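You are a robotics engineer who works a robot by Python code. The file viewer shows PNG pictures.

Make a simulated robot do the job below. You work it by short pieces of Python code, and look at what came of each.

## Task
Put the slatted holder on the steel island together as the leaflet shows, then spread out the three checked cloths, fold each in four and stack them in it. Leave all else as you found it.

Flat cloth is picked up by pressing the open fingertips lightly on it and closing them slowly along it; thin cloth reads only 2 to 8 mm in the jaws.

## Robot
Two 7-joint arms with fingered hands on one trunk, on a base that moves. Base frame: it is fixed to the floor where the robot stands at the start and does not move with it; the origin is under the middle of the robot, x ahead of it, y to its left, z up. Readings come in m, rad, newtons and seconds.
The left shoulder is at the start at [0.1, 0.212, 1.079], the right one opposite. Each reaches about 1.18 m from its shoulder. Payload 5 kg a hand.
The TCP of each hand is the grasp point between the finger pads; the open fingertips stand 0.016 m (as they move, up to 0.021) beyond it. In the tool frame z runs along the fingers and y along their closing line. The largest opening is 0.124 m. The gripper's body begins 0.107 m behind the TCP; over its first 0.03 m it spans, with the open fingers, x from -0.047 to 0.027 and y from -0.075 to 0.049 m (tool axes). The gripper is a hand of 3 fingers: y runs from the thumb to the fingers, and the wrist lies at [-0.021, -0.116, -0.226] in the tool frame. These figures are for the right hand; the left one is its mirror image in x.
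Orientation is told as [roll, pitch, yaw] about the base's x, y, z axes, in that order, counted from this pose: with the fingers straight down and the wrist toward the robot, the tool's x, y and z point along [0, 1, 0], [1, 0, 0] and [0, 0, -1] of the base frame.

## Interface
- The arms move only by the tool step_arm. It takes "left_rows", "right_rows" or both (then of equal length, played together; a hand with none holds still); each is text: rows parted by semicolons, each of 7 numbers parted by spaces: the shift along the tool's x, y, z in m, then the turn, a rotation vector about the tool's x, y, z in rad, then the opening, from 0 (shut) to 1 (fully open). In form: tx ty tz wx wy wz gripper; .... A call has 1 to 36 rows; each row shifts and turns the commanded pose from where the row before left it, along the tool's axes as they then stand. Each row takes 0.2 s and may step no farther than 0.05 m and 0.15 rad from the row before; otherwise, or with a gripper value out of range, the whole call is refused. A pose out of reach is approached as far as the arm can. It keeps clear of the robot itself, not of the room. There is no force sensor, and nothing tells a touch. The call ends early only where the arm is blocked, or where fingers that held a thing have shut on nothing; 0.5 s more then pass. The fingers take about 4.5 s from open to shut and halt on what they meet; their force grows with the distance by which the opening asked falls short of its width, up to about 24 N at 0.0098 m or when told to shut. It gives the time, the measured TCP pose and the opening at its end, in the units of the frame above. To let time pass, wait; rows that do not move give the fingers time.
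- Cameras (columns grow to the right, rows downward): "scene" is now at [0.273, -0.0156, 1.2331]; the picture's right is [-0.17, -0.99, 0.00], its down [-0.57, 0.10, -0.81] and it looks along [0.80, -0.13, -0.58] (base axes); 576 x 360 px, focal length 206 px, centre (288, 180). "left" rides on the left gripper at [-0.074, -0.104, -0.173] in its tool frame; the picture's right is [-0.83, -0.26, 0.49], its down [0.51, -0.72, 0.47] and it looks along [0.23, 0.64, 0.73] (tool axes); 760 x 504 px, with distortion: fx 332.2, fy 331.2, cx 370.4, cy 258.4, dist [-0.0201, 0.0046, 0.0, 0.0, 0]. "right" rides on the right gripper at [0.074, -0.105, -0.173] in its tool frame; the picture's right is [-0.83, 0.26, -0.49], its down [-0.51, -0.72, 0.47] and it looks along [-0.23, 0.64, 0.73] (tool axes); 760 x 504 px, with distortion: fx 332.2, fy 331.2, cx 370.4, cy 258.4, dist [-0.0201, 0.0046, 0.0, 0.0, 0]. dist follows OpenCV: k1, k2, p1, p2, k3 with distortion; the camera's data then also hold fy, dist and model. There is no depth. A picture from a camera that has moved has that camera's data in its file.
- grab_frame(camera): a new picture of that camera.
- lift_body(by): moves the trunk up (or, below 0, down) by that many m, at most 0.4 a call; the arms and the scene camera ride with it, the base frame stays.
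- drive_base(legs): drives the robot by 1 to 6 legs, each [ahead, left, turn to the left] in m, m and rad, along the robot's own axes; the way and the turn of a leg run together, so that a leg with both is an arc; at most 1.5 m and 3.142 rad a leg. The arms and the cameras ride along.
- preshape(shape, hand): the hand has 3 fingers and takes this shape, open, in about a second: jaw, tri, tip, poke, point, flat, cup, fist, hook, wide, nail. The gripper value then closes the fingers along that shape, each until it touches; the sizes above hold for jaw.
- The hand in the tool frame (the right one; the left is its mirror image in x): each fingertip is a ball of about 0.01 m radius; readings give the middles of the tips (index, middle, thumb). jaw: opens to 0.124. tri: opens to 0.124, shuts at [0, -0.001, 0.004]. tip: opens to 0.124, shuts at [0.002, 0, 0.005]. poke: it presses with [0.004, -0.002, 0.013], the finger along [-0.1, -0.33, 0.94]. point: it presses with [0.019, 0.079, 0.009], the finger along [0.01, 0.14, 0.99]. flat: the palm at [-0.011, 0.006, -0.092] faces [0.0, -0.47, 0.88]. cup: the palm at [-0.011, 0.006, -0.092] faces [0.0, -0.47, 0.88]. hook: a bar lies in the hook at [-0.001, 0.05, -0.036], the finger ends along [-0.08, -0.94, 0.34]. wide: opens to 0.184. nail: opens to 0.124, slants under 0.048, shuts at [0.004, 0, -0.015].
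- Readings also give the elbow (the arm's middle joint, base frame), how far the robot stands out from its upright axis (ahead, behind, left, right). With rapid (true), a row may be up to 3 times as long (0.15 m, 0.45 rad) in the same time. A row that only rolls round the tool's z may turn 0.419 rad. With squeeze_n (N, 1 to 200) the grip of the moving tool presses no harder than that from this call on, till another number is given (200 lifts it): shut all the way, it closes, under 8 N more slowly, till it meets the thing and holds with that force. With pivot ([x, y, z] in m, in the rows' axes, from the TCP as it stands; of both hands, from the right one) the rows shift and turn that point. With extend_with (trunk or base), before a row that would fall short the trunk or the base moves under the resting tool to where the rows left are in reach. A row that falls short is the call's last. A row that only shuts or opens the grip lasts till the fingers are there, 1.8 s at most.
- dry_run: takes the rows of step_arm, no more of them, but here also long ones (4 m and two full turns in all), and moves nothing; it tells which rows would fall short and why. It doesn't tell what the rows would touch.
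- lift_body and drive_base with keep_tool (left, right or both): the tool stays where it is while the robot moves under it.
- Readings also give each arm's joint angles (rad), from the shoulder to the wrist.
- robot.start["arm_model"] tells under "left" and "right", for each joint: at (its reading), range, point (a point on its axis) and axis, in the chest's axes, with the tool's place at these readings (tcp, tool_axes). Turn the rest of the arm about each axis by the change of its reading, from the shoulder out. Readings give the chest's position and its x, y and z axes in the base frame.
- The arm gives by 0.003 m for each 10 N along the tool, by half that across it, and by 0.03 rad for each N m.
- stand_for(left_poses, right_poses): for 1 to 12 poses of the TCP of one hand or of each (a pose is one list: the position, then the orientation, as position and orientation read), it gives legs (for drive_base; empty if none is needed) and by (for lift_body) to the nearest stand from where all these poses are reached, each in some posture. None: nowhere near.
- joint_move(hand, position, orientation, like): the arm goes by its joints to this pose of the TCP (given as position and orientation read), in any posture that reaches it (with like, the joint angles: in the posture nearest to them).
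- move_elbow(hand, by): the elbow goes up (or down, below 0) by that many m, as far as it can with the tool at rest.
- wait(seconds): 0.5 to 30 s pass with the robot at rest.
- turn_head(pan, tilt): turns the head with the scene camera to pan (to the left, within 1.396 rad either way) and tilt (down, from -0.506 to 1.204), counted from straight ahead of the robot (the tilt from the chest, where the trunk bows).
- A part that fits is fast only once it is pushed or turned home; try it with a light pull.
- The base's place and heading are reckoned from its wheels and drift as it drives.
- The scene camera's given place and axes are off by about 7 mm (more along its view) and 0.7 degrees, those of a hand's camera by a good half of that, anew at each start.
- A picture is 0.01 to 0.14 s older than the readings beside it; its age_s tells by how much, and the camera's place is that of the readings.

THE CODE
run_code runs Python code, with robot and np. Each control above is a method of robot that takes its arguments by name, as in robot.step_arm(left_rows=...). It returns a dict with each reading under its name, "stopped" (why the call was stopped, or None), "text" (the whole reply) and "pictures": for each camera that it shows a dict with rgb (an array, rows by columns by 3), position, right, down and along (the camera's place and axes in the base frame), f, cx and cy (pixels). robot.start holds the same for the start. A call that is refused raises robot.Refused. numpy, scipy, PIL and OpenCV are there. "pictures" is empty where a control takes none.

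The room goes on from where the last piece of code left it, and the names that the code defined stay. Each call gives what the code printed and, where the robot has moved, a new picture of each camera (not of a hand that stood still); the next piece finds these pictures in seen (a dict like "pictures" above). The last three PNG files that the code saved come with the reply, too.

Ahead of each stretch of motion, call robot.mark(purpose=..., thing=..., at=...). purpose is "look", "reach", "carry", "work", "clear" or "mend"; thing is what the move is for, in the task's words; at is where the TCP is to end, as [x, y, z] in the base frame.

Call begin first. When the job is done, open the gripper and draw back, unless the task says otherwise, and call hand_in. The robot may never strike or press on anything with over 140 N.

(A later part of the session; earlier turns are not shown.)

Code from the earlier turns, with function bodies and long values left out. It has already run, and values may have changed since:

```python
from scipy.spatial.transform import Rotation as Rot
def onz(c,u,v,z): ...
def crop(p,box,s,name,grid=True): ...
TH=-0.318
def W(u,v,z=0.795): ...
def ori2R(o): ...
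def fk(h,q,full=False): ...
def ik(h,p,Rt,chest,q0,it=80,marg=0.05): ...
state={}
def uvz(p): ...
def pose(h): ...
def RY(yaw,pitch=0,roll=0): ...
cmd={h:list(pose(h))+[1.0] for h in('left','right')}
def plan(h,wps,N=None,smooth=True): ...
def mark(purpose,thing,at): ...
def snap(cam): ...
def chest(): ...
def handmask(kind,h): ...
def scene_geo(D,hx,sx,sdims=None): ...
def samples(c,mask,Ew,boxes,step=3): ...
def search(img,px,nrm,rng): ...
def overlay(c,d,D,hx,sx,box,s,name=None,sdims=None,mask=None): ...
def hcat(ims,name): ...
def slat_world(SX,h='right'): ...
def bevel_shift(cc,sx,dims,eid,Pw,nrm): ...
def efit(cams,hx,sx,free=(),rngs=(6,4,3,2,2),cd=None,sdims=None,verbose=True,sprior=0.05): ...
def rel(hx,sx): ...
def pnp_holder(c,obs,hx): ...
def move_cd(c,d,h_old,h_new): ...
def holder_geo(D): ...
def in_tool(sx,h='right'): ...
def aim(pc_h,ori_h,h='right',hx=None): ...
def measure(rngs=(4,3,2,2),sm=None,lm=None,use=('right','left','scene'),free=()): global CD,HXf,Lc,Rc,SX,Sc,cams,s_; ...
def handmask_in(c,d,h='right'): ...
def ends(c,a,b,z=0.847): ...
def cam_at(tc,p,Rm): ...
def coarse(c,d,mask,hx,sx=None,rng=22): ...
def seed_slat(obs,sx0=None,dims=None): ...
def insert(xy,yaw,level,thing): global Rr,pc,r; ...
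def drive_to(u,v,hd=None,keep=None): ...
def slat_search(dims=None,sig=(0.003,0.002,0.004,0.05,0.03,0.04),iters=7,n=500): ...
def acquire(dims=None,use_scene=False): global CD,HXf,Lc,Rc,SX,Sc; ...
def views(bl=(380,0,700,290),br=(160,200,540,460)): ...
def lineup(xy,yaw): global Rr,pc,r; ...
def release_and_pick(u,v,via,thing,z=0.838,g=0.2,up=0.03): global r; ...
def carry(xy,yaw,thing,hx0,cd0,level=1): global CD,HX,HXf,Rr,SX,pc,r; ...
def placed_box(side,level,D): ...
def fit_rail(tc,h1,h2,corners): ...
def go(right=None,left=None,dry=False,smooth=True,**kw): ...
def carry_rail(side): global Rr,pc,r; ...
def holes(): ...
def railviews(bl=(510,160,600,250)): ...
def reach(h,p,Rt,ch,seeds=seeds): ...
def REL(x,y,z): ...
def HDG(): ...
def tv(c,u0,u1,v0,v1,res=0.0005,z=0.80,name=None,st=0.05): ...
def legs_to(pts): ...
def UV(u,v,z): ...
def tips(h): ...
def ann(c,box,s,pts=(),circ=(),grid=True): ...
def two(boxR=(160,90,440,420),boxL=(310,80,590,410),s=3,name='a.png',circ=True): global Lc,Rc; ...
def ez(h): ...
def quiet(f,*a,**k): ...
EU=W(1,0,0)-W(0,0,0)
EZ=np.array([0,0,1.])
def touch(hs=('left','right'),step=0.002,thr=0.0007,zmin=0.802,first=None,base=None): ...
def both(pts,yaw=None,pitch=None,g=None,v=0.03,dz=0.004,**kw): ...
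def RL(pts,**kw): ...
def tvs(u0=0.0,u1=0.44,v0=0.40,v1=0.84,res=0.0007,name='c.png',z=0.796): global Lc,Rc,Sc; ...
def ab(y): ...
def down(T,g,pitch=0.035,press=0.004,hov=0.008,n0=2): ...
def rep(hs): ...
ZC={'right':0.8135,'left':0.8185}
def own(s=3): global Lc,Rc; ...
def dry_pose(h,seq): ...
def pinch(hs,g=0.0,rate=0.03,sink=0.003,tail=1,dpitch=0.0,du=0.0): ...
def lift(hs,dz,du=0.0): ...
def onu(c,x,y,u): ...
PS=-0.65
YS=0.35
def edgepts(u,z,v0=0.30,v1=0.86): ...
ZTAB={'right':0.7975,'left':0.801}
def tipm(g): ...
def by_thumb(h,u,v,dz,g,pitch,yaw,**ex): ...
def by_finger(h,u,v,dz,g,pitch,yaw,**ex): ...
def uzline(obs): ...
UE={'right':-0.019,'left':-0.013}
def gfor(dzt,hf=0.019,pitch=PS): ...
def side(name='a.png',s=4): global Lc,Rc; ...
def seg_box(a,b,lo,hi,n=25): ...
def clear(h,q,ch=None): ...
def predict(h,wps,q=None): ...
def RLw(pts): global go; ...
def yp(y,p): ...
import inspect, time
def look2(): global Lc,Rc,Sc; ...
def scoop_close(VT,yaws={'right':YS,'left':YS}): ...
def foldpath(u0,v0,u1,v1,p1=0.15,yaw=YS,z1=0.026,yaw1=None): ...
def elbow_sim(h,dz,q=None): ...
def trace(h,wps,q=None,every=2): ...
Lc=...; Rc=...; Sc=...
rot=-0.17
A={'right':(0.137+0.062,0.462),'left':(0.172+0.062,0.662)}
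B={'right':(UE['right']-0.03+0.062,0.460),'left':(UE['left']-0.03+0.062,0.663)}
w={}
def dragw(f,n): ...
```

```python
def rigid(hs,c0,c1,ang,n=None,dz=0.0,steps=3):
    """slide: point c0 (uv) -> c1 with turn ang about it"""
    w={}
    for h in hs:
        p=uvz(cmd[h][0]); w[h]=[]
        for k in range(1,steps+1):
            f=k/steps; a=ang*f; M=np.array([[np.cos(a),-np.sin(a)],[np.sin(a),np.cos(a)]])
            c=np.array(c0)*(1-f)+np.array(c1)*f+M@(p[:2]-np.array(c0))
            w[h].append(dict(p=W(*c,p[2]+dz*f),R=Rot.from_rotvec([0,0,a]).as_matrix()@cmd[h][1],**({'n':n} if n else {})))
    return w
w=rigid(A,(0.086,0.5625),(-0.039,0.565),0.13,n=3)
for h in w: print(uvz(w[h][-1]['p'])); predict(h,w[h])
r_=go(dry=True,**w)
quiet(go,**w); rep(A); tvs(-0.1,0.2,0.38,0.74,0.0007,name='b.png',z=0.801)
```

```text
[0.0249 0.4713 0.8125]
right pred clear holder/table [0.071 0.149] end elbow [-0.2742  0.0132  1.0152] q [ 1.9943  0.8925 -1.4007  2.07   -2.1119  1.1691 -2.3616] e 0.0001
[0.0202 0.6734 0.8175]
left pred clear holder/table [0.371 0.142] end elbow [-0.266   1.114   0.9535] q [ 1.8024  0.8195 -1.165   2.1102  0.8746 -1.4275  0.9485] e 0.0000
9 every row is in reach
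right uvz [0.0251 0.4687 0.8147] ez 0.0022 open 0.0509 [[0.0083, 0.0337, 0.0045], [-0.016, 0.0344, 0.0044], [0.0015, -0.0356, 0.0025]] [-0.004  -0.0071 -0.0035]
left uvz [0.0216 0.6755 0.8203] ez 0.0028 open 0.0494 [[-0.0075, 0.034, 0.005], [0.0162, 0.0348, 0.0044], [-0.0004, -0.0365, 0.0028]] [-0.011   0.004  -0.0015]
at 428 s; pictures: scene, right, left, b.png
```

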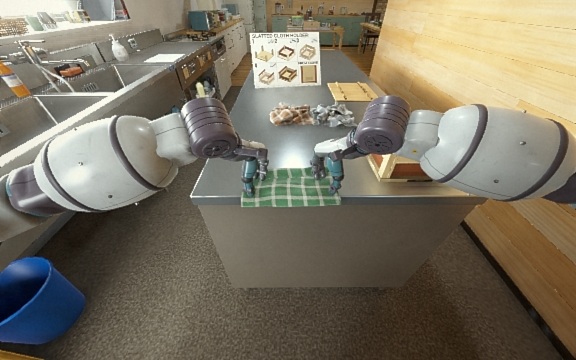

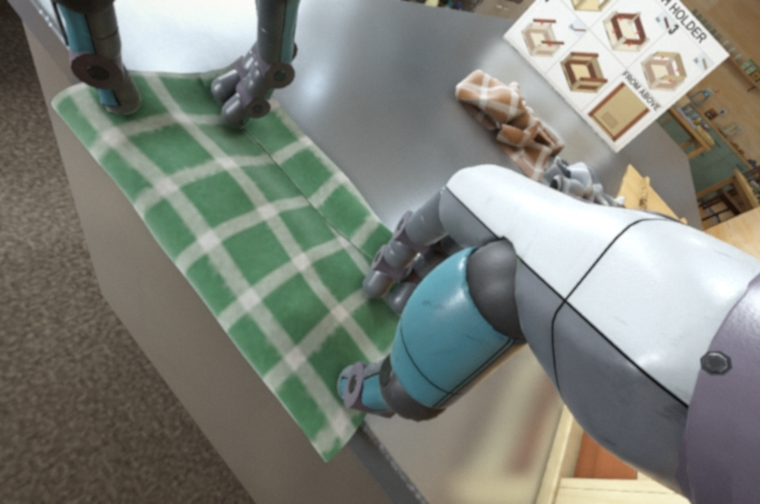

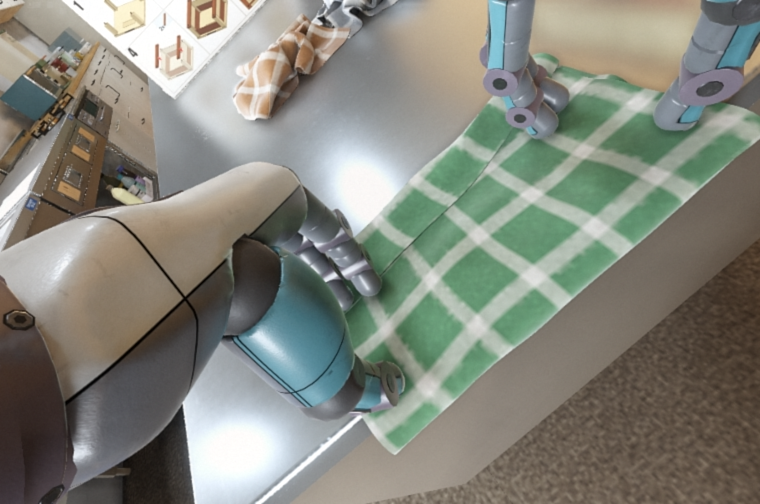

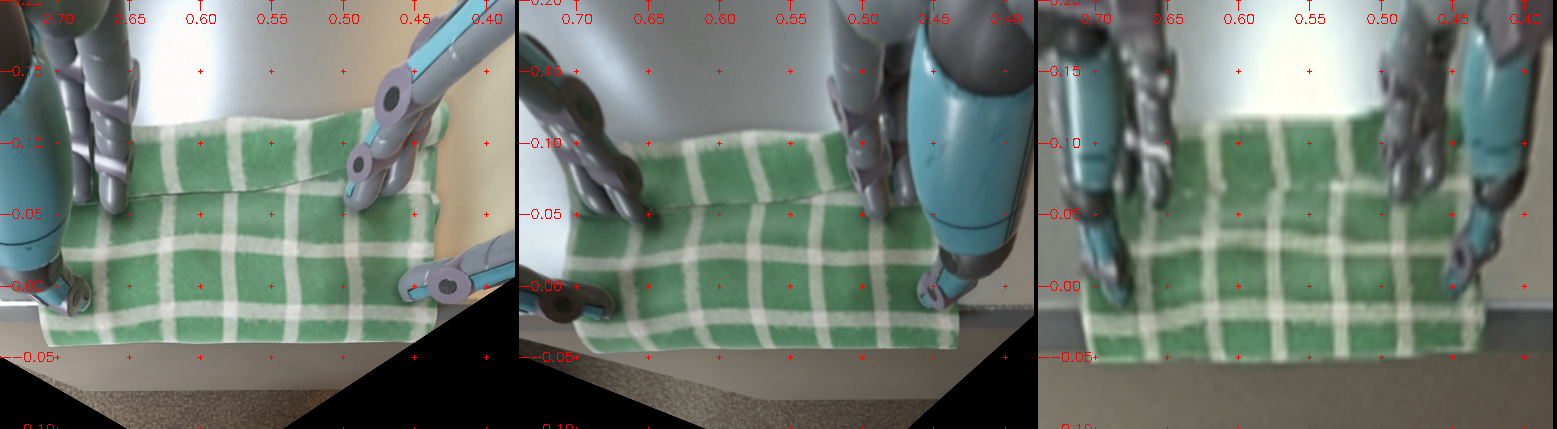

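```python
qr=np.array(state['right_joint angles']); ql=np.array(state['left_joint angles']); print(qr,ql)
for nm,q0 in(('flipped',qr),('like left',ql)):
    print(nm)
    q=q0.copy()
    for P,Rm in[(W(0.18,0.56,0.83),RY(TH+0.8,0)),(W(0.18,0.56,0.815),RY(TH+1.57,0)),(W(0.18,0.4,1.08),RY(TH+0.8,0)),(W(0.22,0.175,1.08),RY(TH,0)),(W(0.14,0.175,0.84),RY(TH,-0.4))]:
        q,e,el=ik('right',P,Rm,chest(),q,marg=0.03); print(q.round(2),'e %.4f'%e,uvz(el).round(2),clear('right',q))
```

```text
[ 1.988  0.897 -1.386  2.075 -2.115  1.176 -2.372] [ 1.806  0.824 -1.162  2.115  0.867 -1.428  0.949]
flipped
[ 2.18  0.59 -1.57  1.52 -1.7   0.91 -2.97] e 0.0002 [-0.18  0.13  1.07] [np.float64(0.082), np.float64(0.165)]
[ 2.6   0.3  -2.54  1.26 -2.83 -0.76 -1.81] e 0.0749 [-0.16  0.24  1.23] [np.float64(0.073), np.float64(0.12)]
[ 2.94  0.63 -2.54  1.46 -2.83 -0.51 -1.32] e 0.1549 [-0.28  0.1   1.32] [np.float64(0.209), np.float64(0.325)]
[ 2.93  0.82 -2.27  1.34 -1.34  0.97 -2.71] e 0.0001 [-0.32  0.03  1.29] [np.float64(0.299), np.float64(0.415)]
[ 2.7   1.19 -2.34  1.93 -2.65  0.61 -1.71] e 0.0000 [-0.41 -0.07  1.15] [np.float64(0.031), np.float64(0.128)]
like left
[ 1.93  0.54 -1.19  1.52  1.25 -1.14  0.11] e 0.0000 [-0.18  0.14  0.97] [np.float64(0.043), np.float64(0.128)]
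[ 1.93  0.43 -1.14  1.2   1.72 -1.34 -0.9 ] e 0.0001 [-0.16  0.2   0.97] [np.float64(0.017), np.float64(0.113)]
[ 2.23  0.7  -1.1   1.41  1.57 -1.41 -0.1 ] e 0.0000 [-0.21  0.08  1.1 ] [np.float64(0.212), np.float64(0.288)]
[ 2.29  0.89 -1.19  1.34  1.25 -1.42  0.41] e 0.0000 [-0.27  0.01  1.12] [np.float64(0.247), np.float64(0.323)]
[ 1.8   1.26 -1.25  1.93  0.62 -0.79  1.  ] e 0.0001 [-0.43 -0.08  1.02] [np.float64(0.031), np.float64(0.128)]
at 428 s; pictures: none, as the robot has not moved
```

```python
P0=W(-0.05,0.46,0.90); R0=RY(TH+0.35,-0.5)
qa=predict('right',[dict(p=P0,R=R0)])
P1=W(-0.035,0.468,0.88); R1=RY(TH+0.35,-0.6)
qb,e,el=ik('right',P1,R1,chest(),ql,marg=0.03); print(qb,e,uvz(el))
cp,cR=chest()
for f in np.linspace(0,1,11):
    q=qa*(1-f)+qb*f; p,Rt=fk('right',q); print(round(f,1),uvz(cR@p+cp).round(3),clear('right',q))
```

```text
right pred clear holder/table [0.133 0.165] end elbow [-0.3695 -0.053   1.0056] q [ 1.8577  1.1254 -1.291   2.4933 -2.7131  1.0909 -1.9325] e 0.0051
[ 1.1564  1.0827 -0.9956  2.436  -0.7585 -0.8125  1.6247] 0.00014078457197265942 [-0.4544 -0.0444  0.8696]
0.0 [-0.046  0.46   0.9  ] [np.float64(0.219), np.float64(0.234)]
0.1 [-0.094  0.524  0.884] [np.float64(0.223), np.float64(0.223)]
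0.2 [-0.137  0.573  0.898] [np.float64(0.23), np.float64(0.219)]
0.3 [-0.163  0.601  0.931] [np.float64(0.228), np.float64(0.218)]
0.4 [-0.166  0.609  0.967] [np.float64(0.226), np.float64(0.218)]
0.5 [-0.15   0.599  0.994] [np.float64(0.225), np.float64(0.21)]
0.6 [-0.122  0.579  1.002] [np.float64(0.225), np.float64(0.203)]
0.7 [-0.091  0.553  0.99 ] [np.float64(0.228), np.float64(0.198)]
0.8 [-0.065  0.525  0.963] [np.float64(0.231), np.float64(0.195)]
0.9 [-0.046  0.498  0.925] [np.float64(0.223), np.float64(0.182)]
1.0 [-0.035  0.468  0.88 ] [np.float64(0.218), np.float64(0.171)]
at 428 s; pictures: none, as the robot has not moved
```

```python
VT={'right':0.456,'left':0.689}
def scoop_in(h,v,out=0.058,y=YS,first=True,deep=-0.04):
    ue=UE[h]; s=1 if h=='right' else -1; vo=v-s*0.012; g1=gfor(deep,0.027)
    w=[by_thumb(h,ue-out,vo,0.018,0.55,-0.25,y,n=4)] if first else []
    w+=[by_thumb(h,ue-out+0.003,vo,deep+0.004,g1,PS,y,n=4),by_thumb(h,ue-0.0135,v,deep,g1,PS,y,n=4)]
    w+=[by_thumb(h,ue-0.0125,v,dz,gfor(dz,0.027),PS,y,n=3) for dz in(-0.027,-0.016)]
    return w
w={h:[dict(p=cmd[h][0]+0.024*EZ-0.004*EU,n=2)]+scoop_in(h,VT[h]) for h in VT}
r_=go(dry=True,smooth=False,**w)
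for h in w:
    print(h,np.array([np.r_[uvz(p+Rm@tipm(g)[1])[[0,2]],uvz(p+Rm@tipm(g)[0])[[0,2]]] for p,Rm,g in plan(h,w[h],smooth=False)]).round(3)[::2])
if 'every row' in r_['text']:
    mark('mend','green checked cloth',w['right'][-1]['p'])
    quiet(go,smooth=False,**w); rep(w); look2()
```

```text
23 right hand would fall short: row 13 (row 13: joint 5, 7 at its end (1 is at the shoulder); short by 0.005 m and 0.052 rad; another posture of the arm reaches the last pose; with extend_with the robot looks for a place from which the rows are in reach)
left fingertips at the last pose, as now bent (base frame): [[0.848, 0.436, 0.848], [0.863, 0.456, 0.848], [0.828, 0.461, 0.785]]
right fingertips at the last pose, as now bent (base frame): [[0.786, 0.246, 0.844], [0.788, 0.222, 0.845], [0.758, 0.234, 0.781]]
right [[-0.007  0.81   0.056  0.807]
 [-0.011  0.834  0.052  0.83 ]
 [-0.03   0.829  0.037  0.843]
 [-0.048  0.823  0.02   0.856]
 [-0.063  0.817  0.     0.87 ]
 [-0.068  0.798 -0.01   0.871]
 [-0.066  0.771 -0.017  0.866]
 [-0.052  0.76  -0.008  0.863]
 [-0.032  0.758  0.012  0.861]
 [-0.023  0.762  0.018  0.858]
 [-0.022  0.771  0.014  0.853]
 [-0.022  0.778  0.009  0.85 ]]
left [[-0.014  0.815  0.054  0.812]
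 [-0.018  0.839  0.05   0.835]
 [-0.036  0.834  0.035  0.847]
 [-0.053  0.827  0.018  0.86 ]
 [-0.067  0.821 -0.001  0.873]
 [-0.071  0.801 -0.011  0.874]
 [-0.069  0.775 -0.018  0.87 ]
 [-0.055  0.764 -0.009  0.866]
 [-0.035  0.762  0.011  0.864]
 [-0.026  0.766  0.017  0.861]
 [-0.025  0.774  0.012  0.857]
 [-0.026  0.781  0.008  0.853]]
at 428 s; pictures: scene
```

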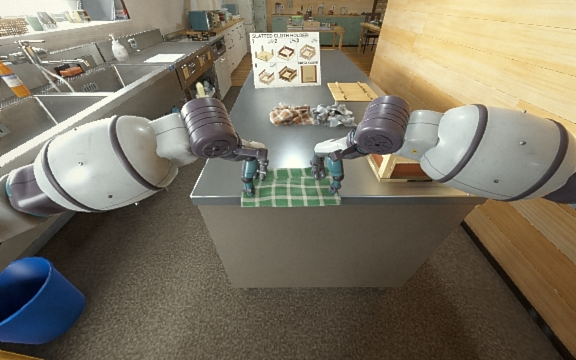

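```python
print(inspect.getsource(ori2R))
import types
names=set()
for k,f in list(globals().items()):
    if isinstance(f,types.FunctionType) and f.__module__ in (None,'__main__',go.__module__):
        def rec(c):
            names.update(c.co_names)
            for x in c.co_consts:
                if isinstance(x,types.CodeType): rec(x)
        rec(f.__code__)
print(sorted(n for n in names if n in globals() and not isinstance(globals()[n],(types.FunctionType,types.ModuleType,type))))
```

```text
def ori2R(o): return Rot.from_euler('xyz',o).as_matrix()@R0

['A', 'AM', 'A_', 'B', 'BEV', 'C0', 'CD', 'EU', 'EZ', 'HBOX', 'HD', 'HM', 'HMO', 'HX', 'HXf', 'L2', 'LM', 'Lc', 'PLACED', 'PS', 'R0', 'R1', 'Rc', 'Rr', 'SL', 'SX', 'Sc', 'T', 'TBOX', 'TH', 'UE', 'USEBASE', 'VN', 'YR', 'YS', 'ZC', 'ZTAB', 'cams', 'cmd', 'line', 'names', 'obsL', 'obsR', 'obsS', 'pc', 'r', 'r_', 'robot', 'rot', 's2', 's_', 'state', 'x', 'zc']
at 428 s; pictures: none, as the robot has not moved
```

```python
R0=np.array([[0,1,0],[1,0,0],[0,0,-1.]]).T
_RREF=R0.copy()
def ori2R(o): return Rot.from_euler('xyz',o).as_matrix()@_RREF
for h in ('right','left'): print(h,uvz(cmd[h][0]),Rot.from_matrix(cmd[h][1].T@pose(h)[1]).as_rotvec())
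w={h:[dict(p=cmd[h][0]+0.024*EZ-0.004*EU,n=2)]+scoop_in(h,VT[h]) for h in VT}
r_=go(dry=True,smooth=False,**w)
for h in ('right',):
    print(h,np.array([np.r_[uvz(p+Rm@tipm(g)[1])[[0,2]],uvz(p+Rm@tipm(g)[0])[[0,2]]] for p,Rm,g in plan(h,w[h],smooth=False)]).round(3)[::2])
```

```text
right [0.0249 0.4713 0.8125] [-0.004  -0.0071 -0.0035]
left [0.0202 0.6734 0.8175] [-0.011   0.004  -0.0015]
20 every row is in reach
right [[-0.007  0.81   0.056  0.807]
 [-0.011  0.834  0.052  0.831]
 [-0.039  0.825  0.033  0.832]
 [-0.067  0.816  0.013  0.835]
 [-0.067  0.789  0.019  0.831]
 [-0.064  0.762  0.021  0.829]
 [-0.044  0.76   0.042  0.827]
 [-0.023  0.758  0.063  0.825]
 [-0.022  0.766  0.053  0.825]
 [-0.022  0.774  0.043  0.825]
 [-0.022  0.782  0.034  0.825]]
at 428 s; pictures: scene
```

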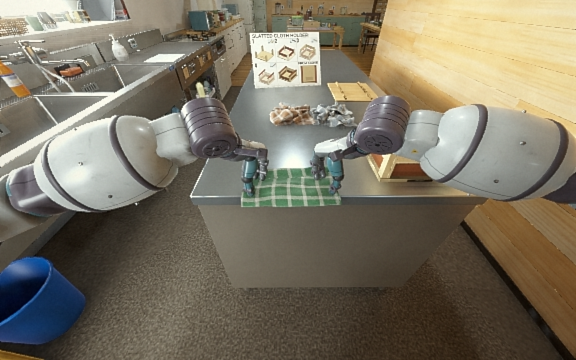

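```python
mark('mend','green checked cloth',w['right'][-1]['p'])
quiet(go,smooth=False,**w); rep(w); look2()
```

```text
right uvz [0.0037 0.4628 0.8056] ez -0.0007 open 0.0604 [[0.0085, 0.0393, 0.0053], [-0.0159, 0.0418, 0.0054], [0.001, -0.0405, 0.0042]] [-0.001   0.0026 -0.0048]
left uvz [0.0017 0.6819 0.8087] ez -0.0011 open 0.0578 [[-0.0071, 0.0372, 0.0039], [0.0161, 0.0373, 0.0049], [-0.0001, -0.0406, 0.0045]] [ 0.001   0.0128 -0.0024]
right [array([0.0331, 0.4827, 0.8252]), array([0.0435, 0.4606, 0.8266]), array([-0.0245,  0.4533,  0.7777])]
left [array([0.0294, 0.6644, 0.828 ]), array([0.0378, 0.686 , 0.8275]), array([-0.0262,  0.6919,  0.7806])]
at 435 s; pictures: scene, right, left, a.png, b.png, c.png
```

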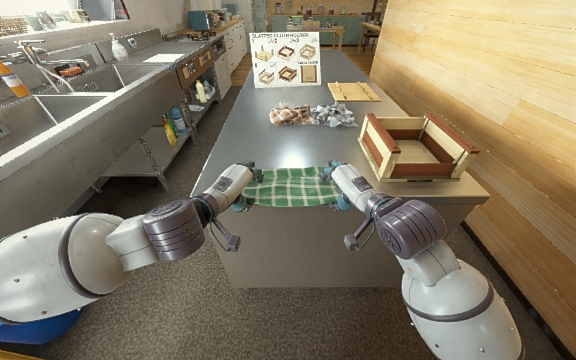

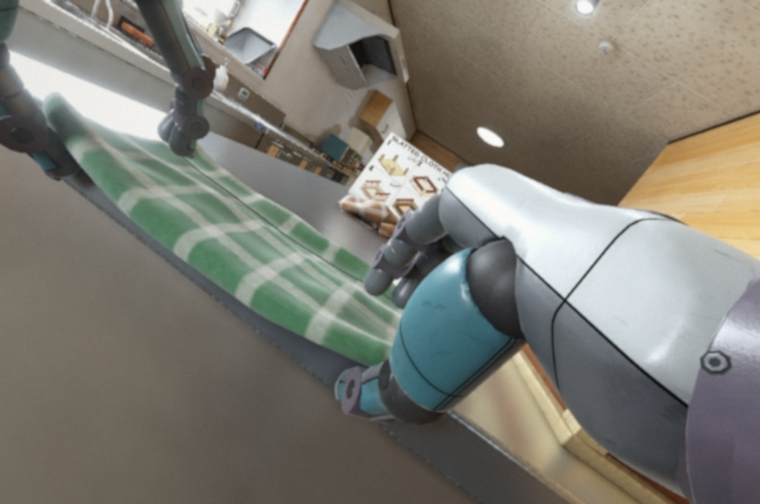

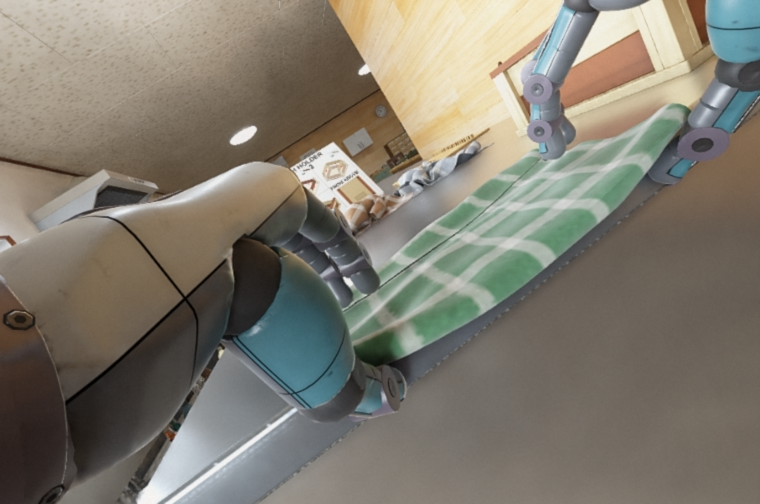

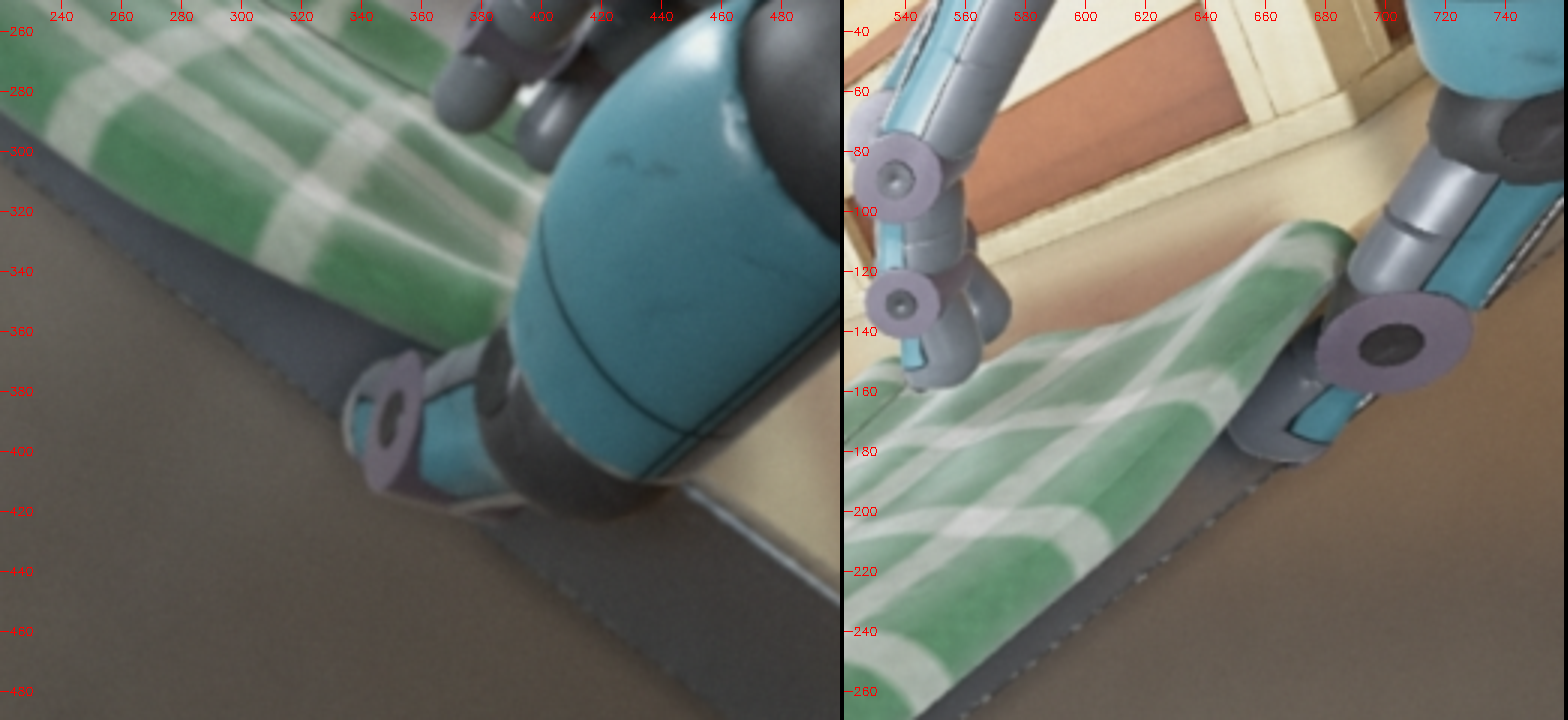

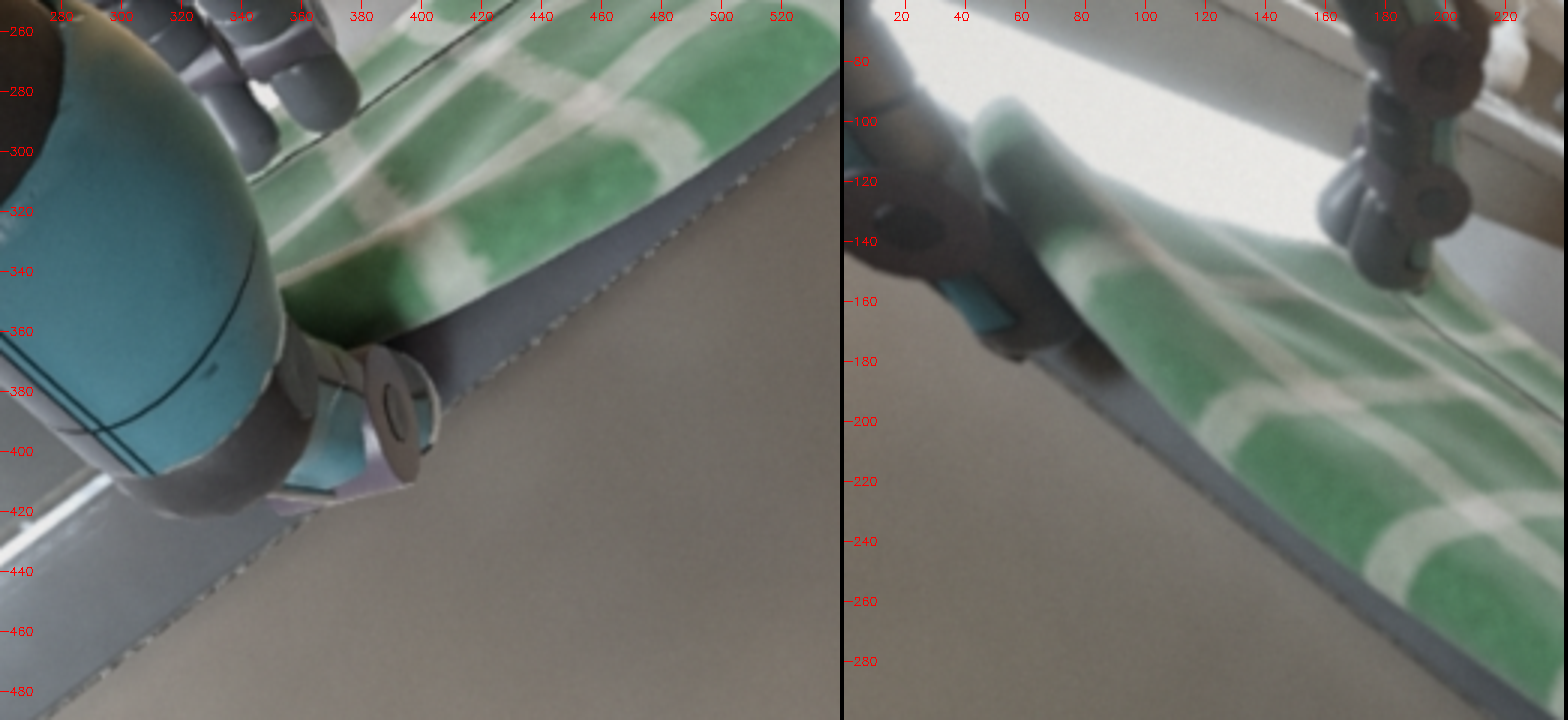

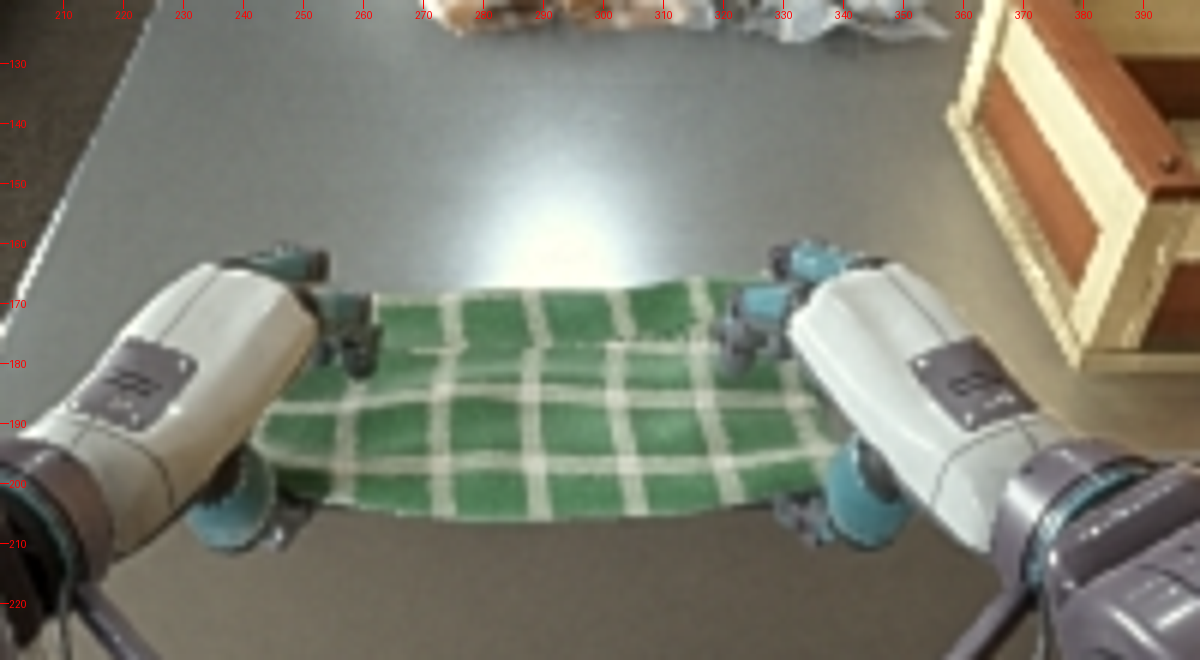

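```python
w=scoop_close(VT)
for h in w:
    for x in w[h][:4]: x['p']=x['p']+0.002*EZ
try: quiet(go,smooth=False,**w)
except RuntimeError as e: print(e)
rep(w)
ok=all(state[h+'_opening']<0.012 for h in w)
w={}
for h,v,s in(('right',0.456,1),('left',0.689,-1)):
    w[h]=[dict(p=cmd[h][0]+0.02*EZ,n=3),dict(p=W(-0.005,v,ZTAB[h]+0.11),R=RY(TH+s*0.25,-0.35),n=5),dict(p=W(-0.02,v,ZTAB[h]+0.2),R=RY(TH+s*0.2,-0.2),n=5)]
r_=go(dry=True,**w)
if ok and 'every row' in r_['text']:
    mark('mend','green checked cloth',w['right'][-1]['p'])
    try: quiet(go,**w)
    except RuntimeError as e: print(e)
    rep(w)
Rc,Lc,Sc=snap('right'),snap('left'),snap('scene'); crop(Sc,(200,100,400,220),6,'c.png')
```

```text
right uvz [-0.0171  0.4561  0.8125] ez 0.0010 open 0.0 [[0.0088, 0.0059, 0.006], [-0.0156, 0.0143, 0.0042], [-0.0009, -0.0127, 0.0044]] [-0.      0.0011 -0.0051]
left uvz [-0.0194  0.688   0.8151] ez 0.0001 open 0.0026 [[-0.0039, 0.0074, 0.0053], [0.0155, 0.0055, 0.0023], [0.0015, -0.0112, 0.0011]] [-0.002   0.0095 -0.0009]
13 every row is in reach
right uvz [-0.0202  0.4539  0.9969] ez -0.0006 open 0.0 [[0.0114, 0.003, 0.0047], [-0.0154, 0.0107, 0.0009], [-0.0045, -0.0059, 0.0021]] [ 0.001  -0.0078 -0.0059]
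left uvz [-0.0194  0.6892  1.0001] ez -0.0009 open 0.0 [[-0.0155, 0.0034, 0.0051], [0.0157, 0.0033, 0.0039], [-0.0009, -0.0112, 0.0016]] [-0.001   0.001  -0.0049]
at 443 s; pictures: scene, right, left, c.png
```

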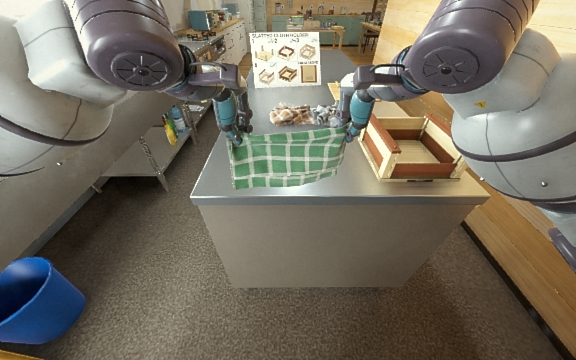

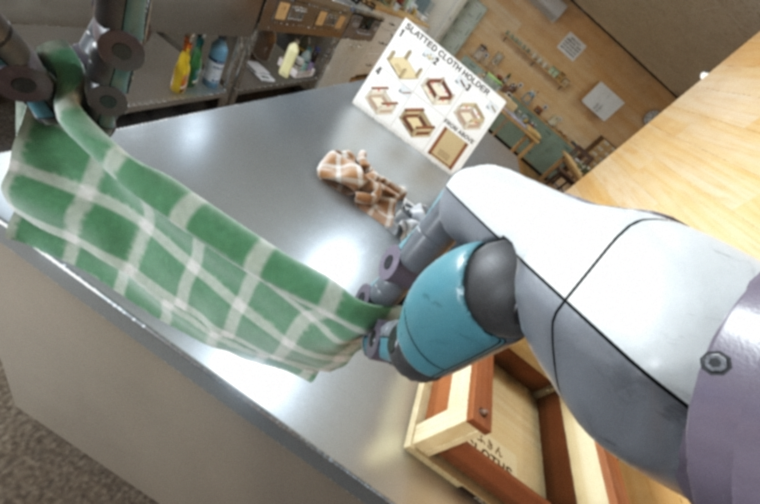

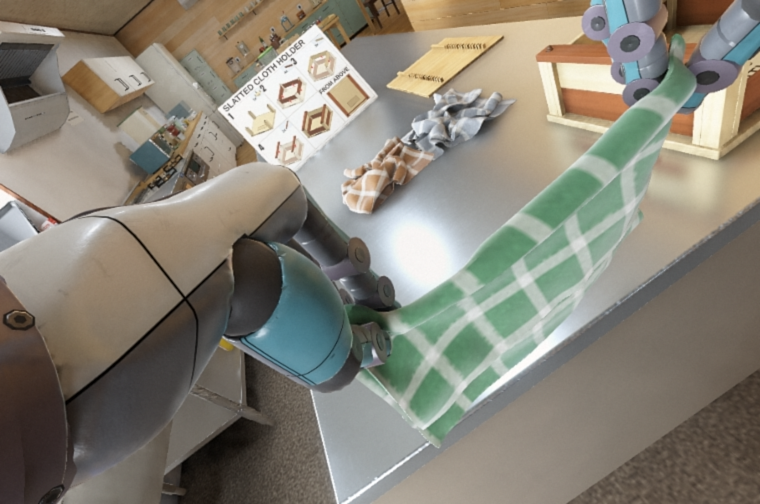

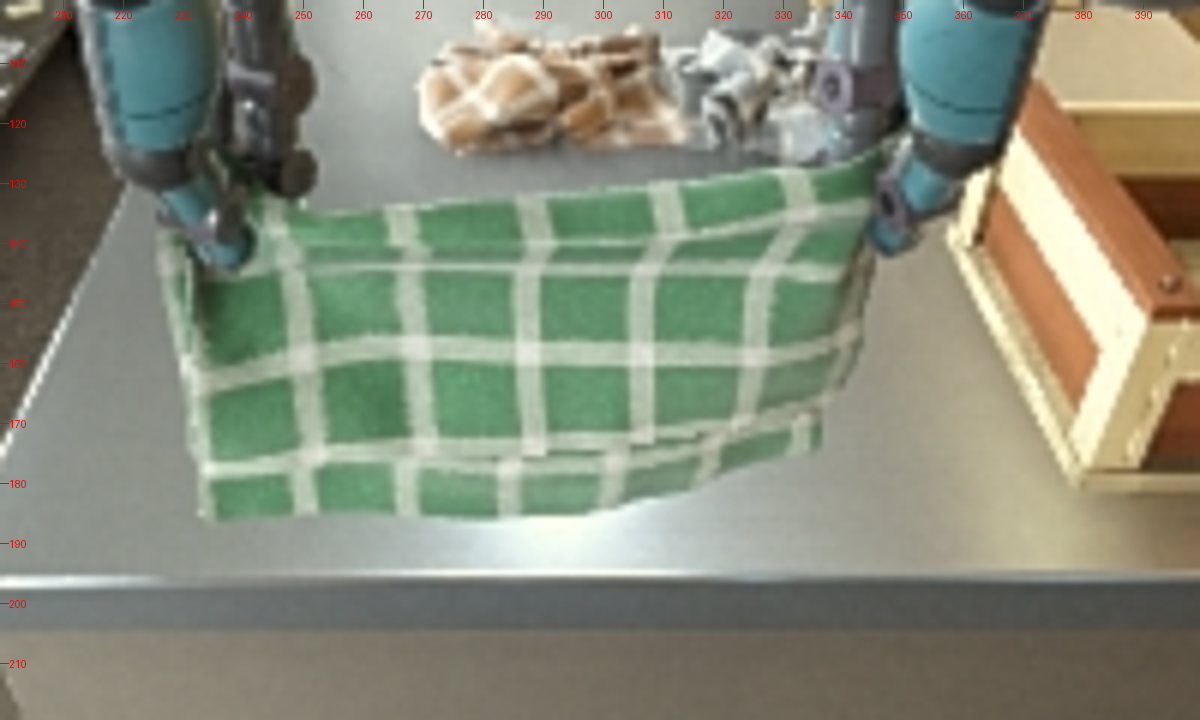

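```python
w={}
for h,v,s in(('right',0.455,1),('left',0.690,-1)):
    z=ZTAB[h]; ue=UE[h]
    w[h]=[dict(p=W(ue-0.04,v,z+0.18),R=RY(TH+s*0.2,-0.2),n=3),dict(p=W(ue-0.04,v,z+0.118),n=4),dict(p=W(ue+0.02,v,z+0.118),n=3),dict(p=W(ue+0.075,v,z+0.098),R=RY(TH+s*0.2,-0.1),n=3),dict(p=W(ue+0.11,v,z+0.06),n=3),dict(p=W(ue+0.122,v,z+0.034),R=RY(TH+s*0.2,0.0),n=2)]
    predict(h,w[h])
r_=go(dry=True,**w)
if 'every row' in r_['text']:
    mark('mend','green checked cloth',w['right'][-1]['p'])
    try: quiet(go,**w)
    except RuntimeError as e: print(e)
    rep(w)
tvs(-0.1,0.2,0.38,0.74,0.0007,name='b.png',z=0.799); crop(Sc,(200,120,400,230),6,'c.png')
```

```text
right pred clear holder/table [0.069 0.112] end elbow [-0.2513  0.0977  0.8745] q [ 1.6118  0.6434 -0.8212  1.8849 -2.3802  1.5349 -2.4646] e 0.0000
left pred clear holder/table [0.39  0.163] end elbow [-0.2415  1.0921  0.9617] q [ 1.8482  0.7578 -1.1446  1.8957  0.8908 -1.3791  0.8472] e 0.0000
18 every row is in reach
right uvz [0.113  0.4544 0.8321] ez 0.0006 open 0.0 [[0.0114, 0.003, 0.0047], [-0.0154, 0.0107, 0.0009], [-0.0045, -0.0059, 0.0021]] [-0.004  0.002 -0.005]
left uvz [0.1098 0.6911 0.8345] ez -0.0005 open 0.0 [[-0.0155, 0.0034, 0.0051], [0.0157, 0.0033, 0.0039], [-0.0009, -0.0112, 0.0016]] [-0.002  0.004 -0.007]
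at 448 s; pictures: scene, right, left, b.png, c.png
```

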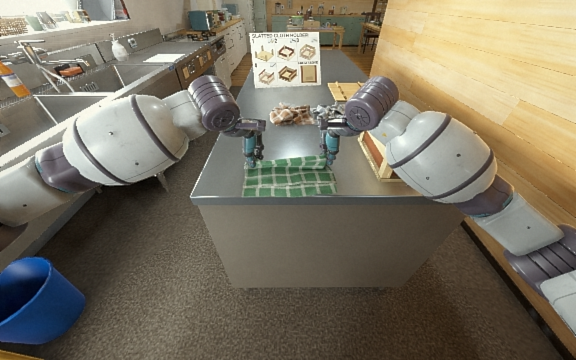

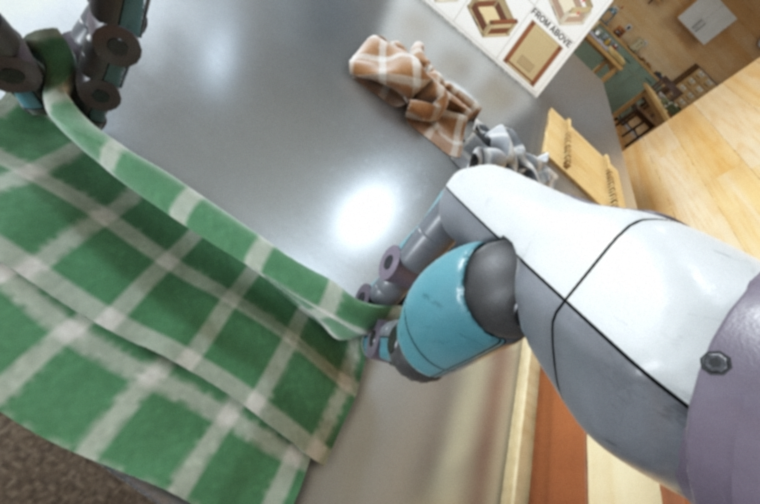

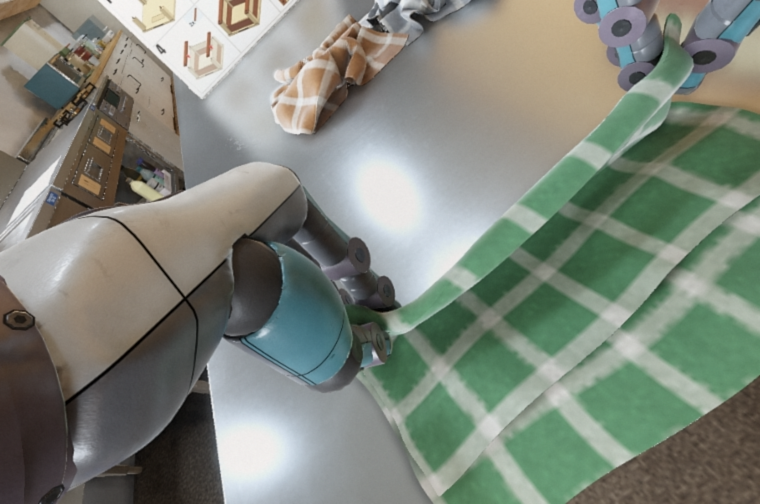

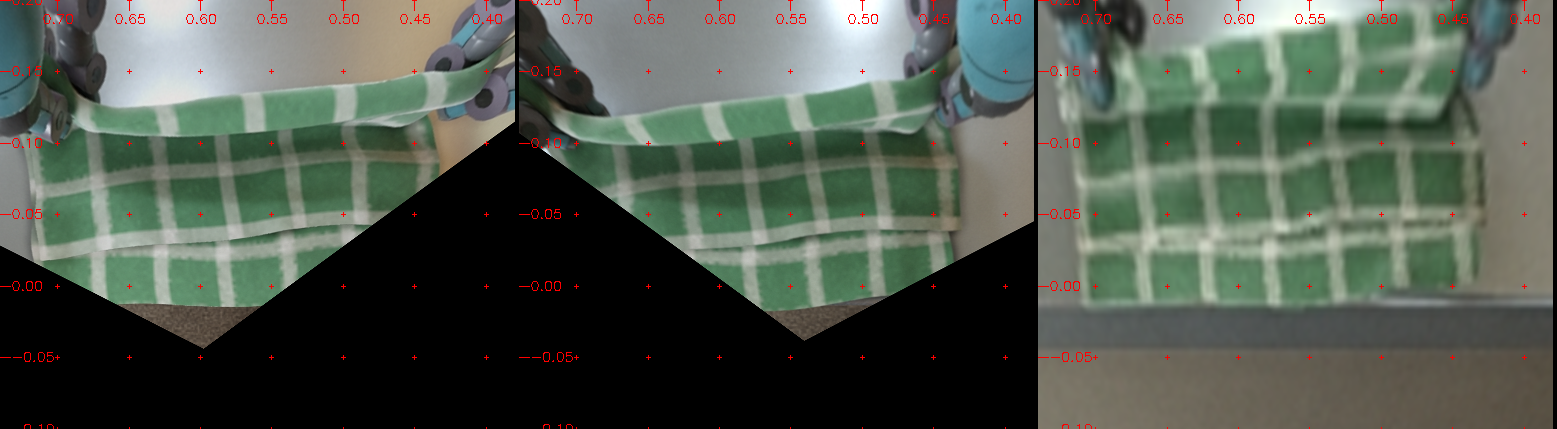

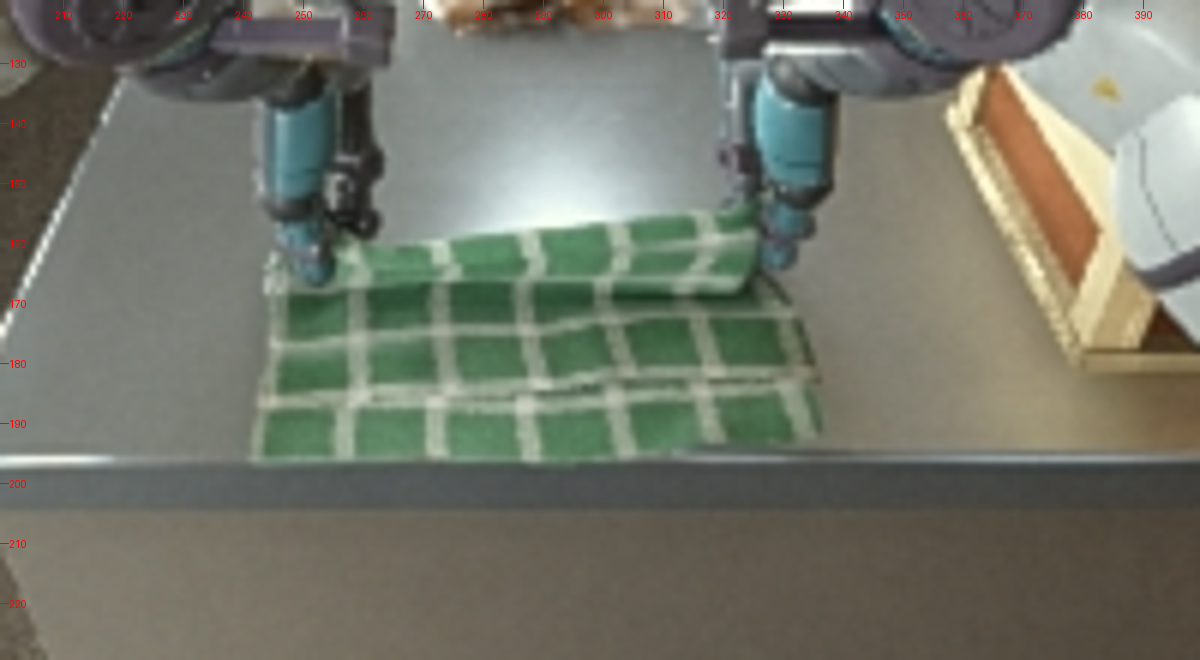

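```python
w={'right':[dict(p=W(0.112,0.455,ZC['right']+0.006),n=2),dict(p=W(0.083,0.455,ZC['right']+0.004),n=4)],
   'left':[dict(p=W(0.109,0.69,ZC['left']+0.006),n=2),dict(p=W(0.088,0.69,ZC['left']+0.004),n=4)]}
quiet(go,**w); rep(w)
tvs(-0.1,0.2,0.38,0.74,0.0007,name='b.png',z=0.799); crop(Sc,(200,120,400,230),6,'c.png')
```

```text
right uvz [0.0834 0.454  0.8189] ez 0.0014 open 0.0 [[0.0114, 0.003, 0.0047], [-0.0154, 0.0107, 0.0009], [-0.0045, -0.0059, 0.0021]] [-0.007  0.002 -0.003]
left uvz [0.0887 0.6904 0.8225] ez 0.0000 open 0.0 [[-0.0155, 0.0034, 0.0051], [0.0157, 0.0033, 0.0039], [-0.0009, -0.0112, 0.0016]] [ 0.     0.    -0.009]
at 449 s; pictures: scene, right, left, b.png, c.png
```

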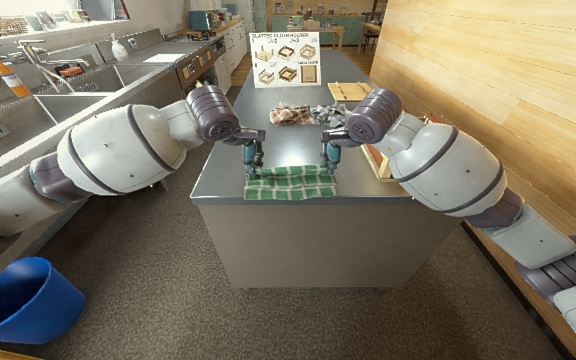

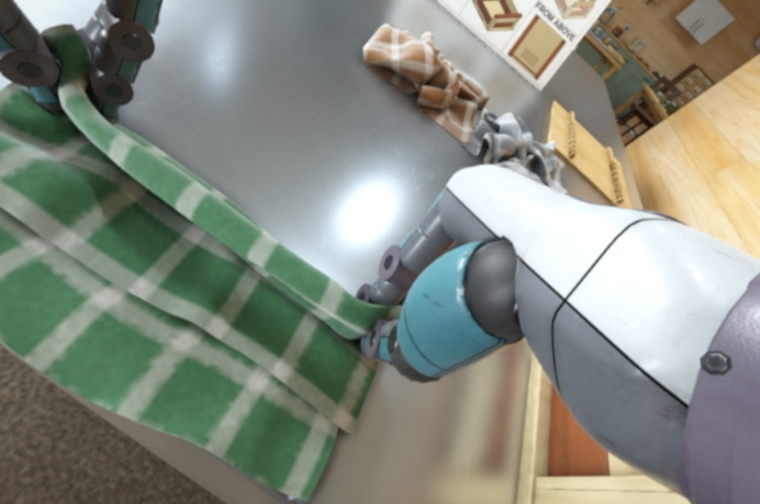

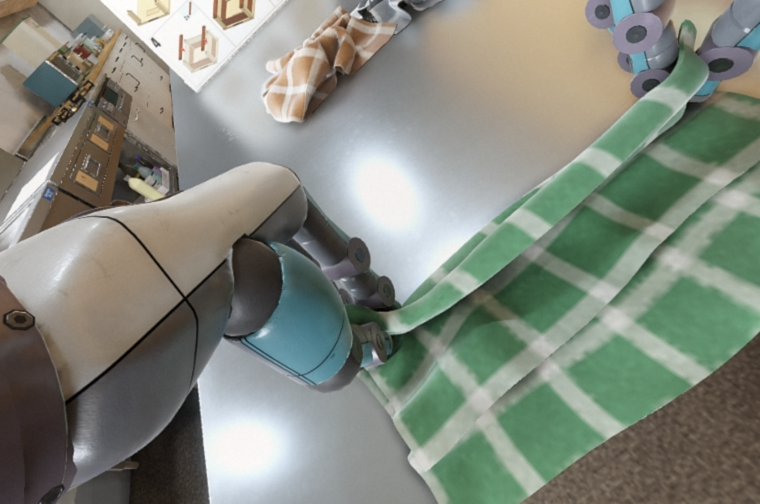

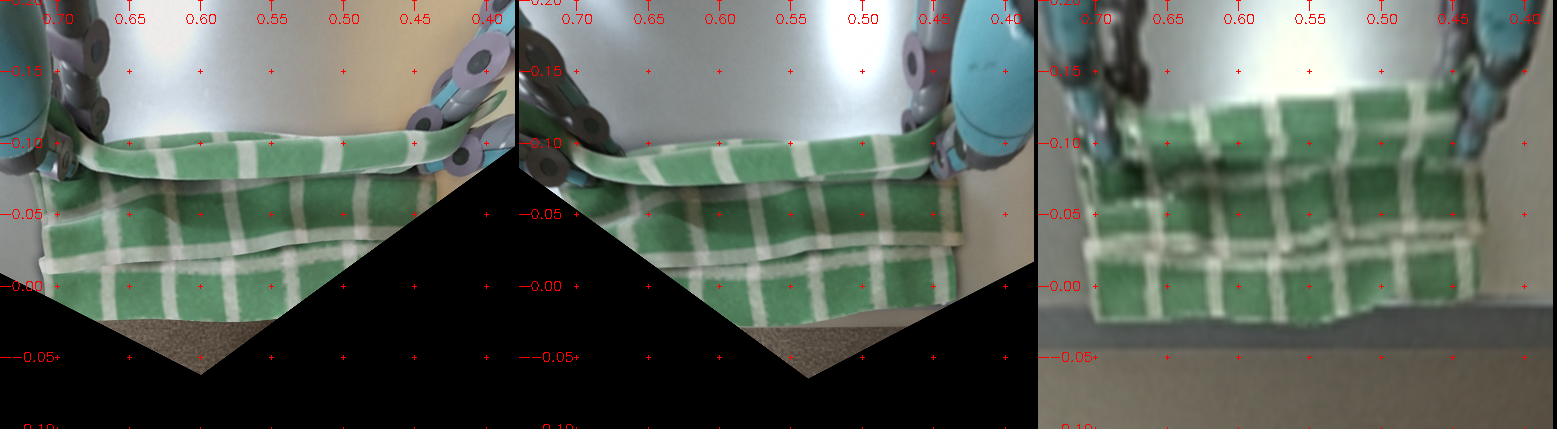

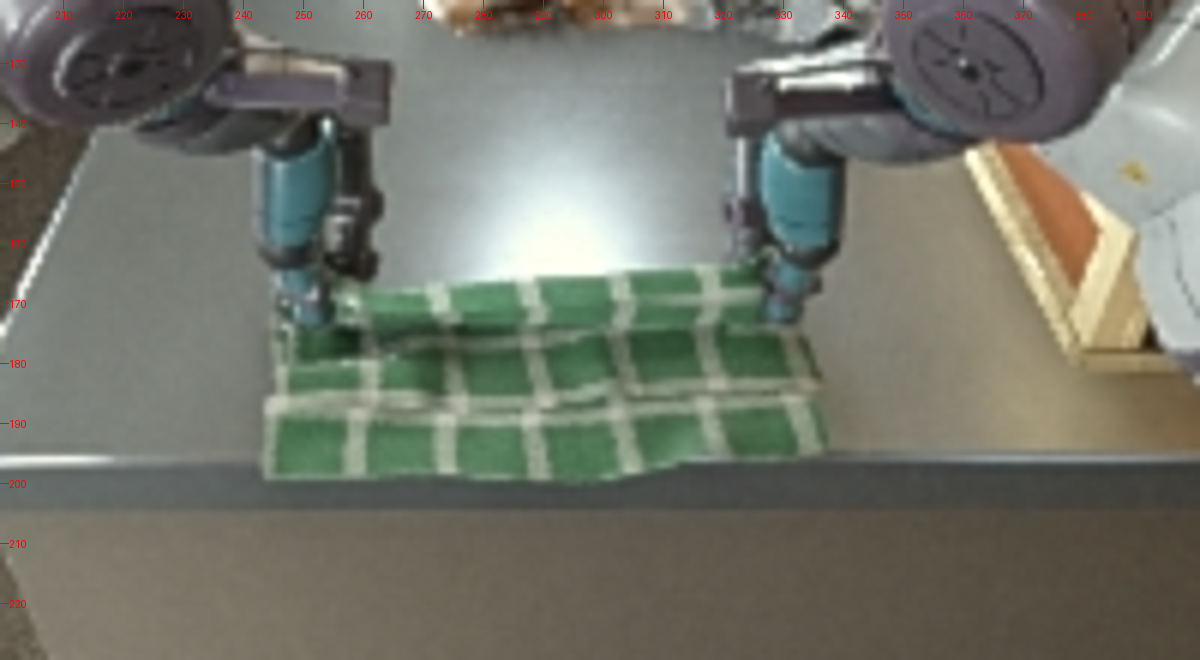

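```python
w={'right':[dict(p=W(0.08,0.455,ZC['right']+0.002),n=1),dict(p=W(0.058,0.455,ZC['right']+0.002),n=4)],
   'left':[dict(p=W(0.086,0.69,ZC['left']+0.001),n=1),dict(p=W(0.072,0.69,ZC['left']+0.001),n=4)]}
quiet(go,**w); rep(w)
tvs(-0.1,0.2,0.38,0.74,0.0007,name='b.png',z=0.799); crop(Sc,(200,120,400,230),6,'c.png')
```

```text
right uvz [0.0584 0.4543 0.818 ] ez 0.0025 open 0.0 [[0.0114, 0.003, 0.0047], [-0.0154, 0.0107, 0.0009], [-0.0045, -0.0059, 0.0021]] [-0.009  0.002 -0.003]
left uvz [0.0721 0.6903 0.8204] ez 0.0009 open 0.0 [[-0.0155, 0.0034, 0.0051], [0.0157, 0.0033, 0.0039], [-0.0009, -0.0112, 0.0016]] [-0.002  0.    -0.006]
at 451 s; pictures: scene, right, left, b.png, c.png
```

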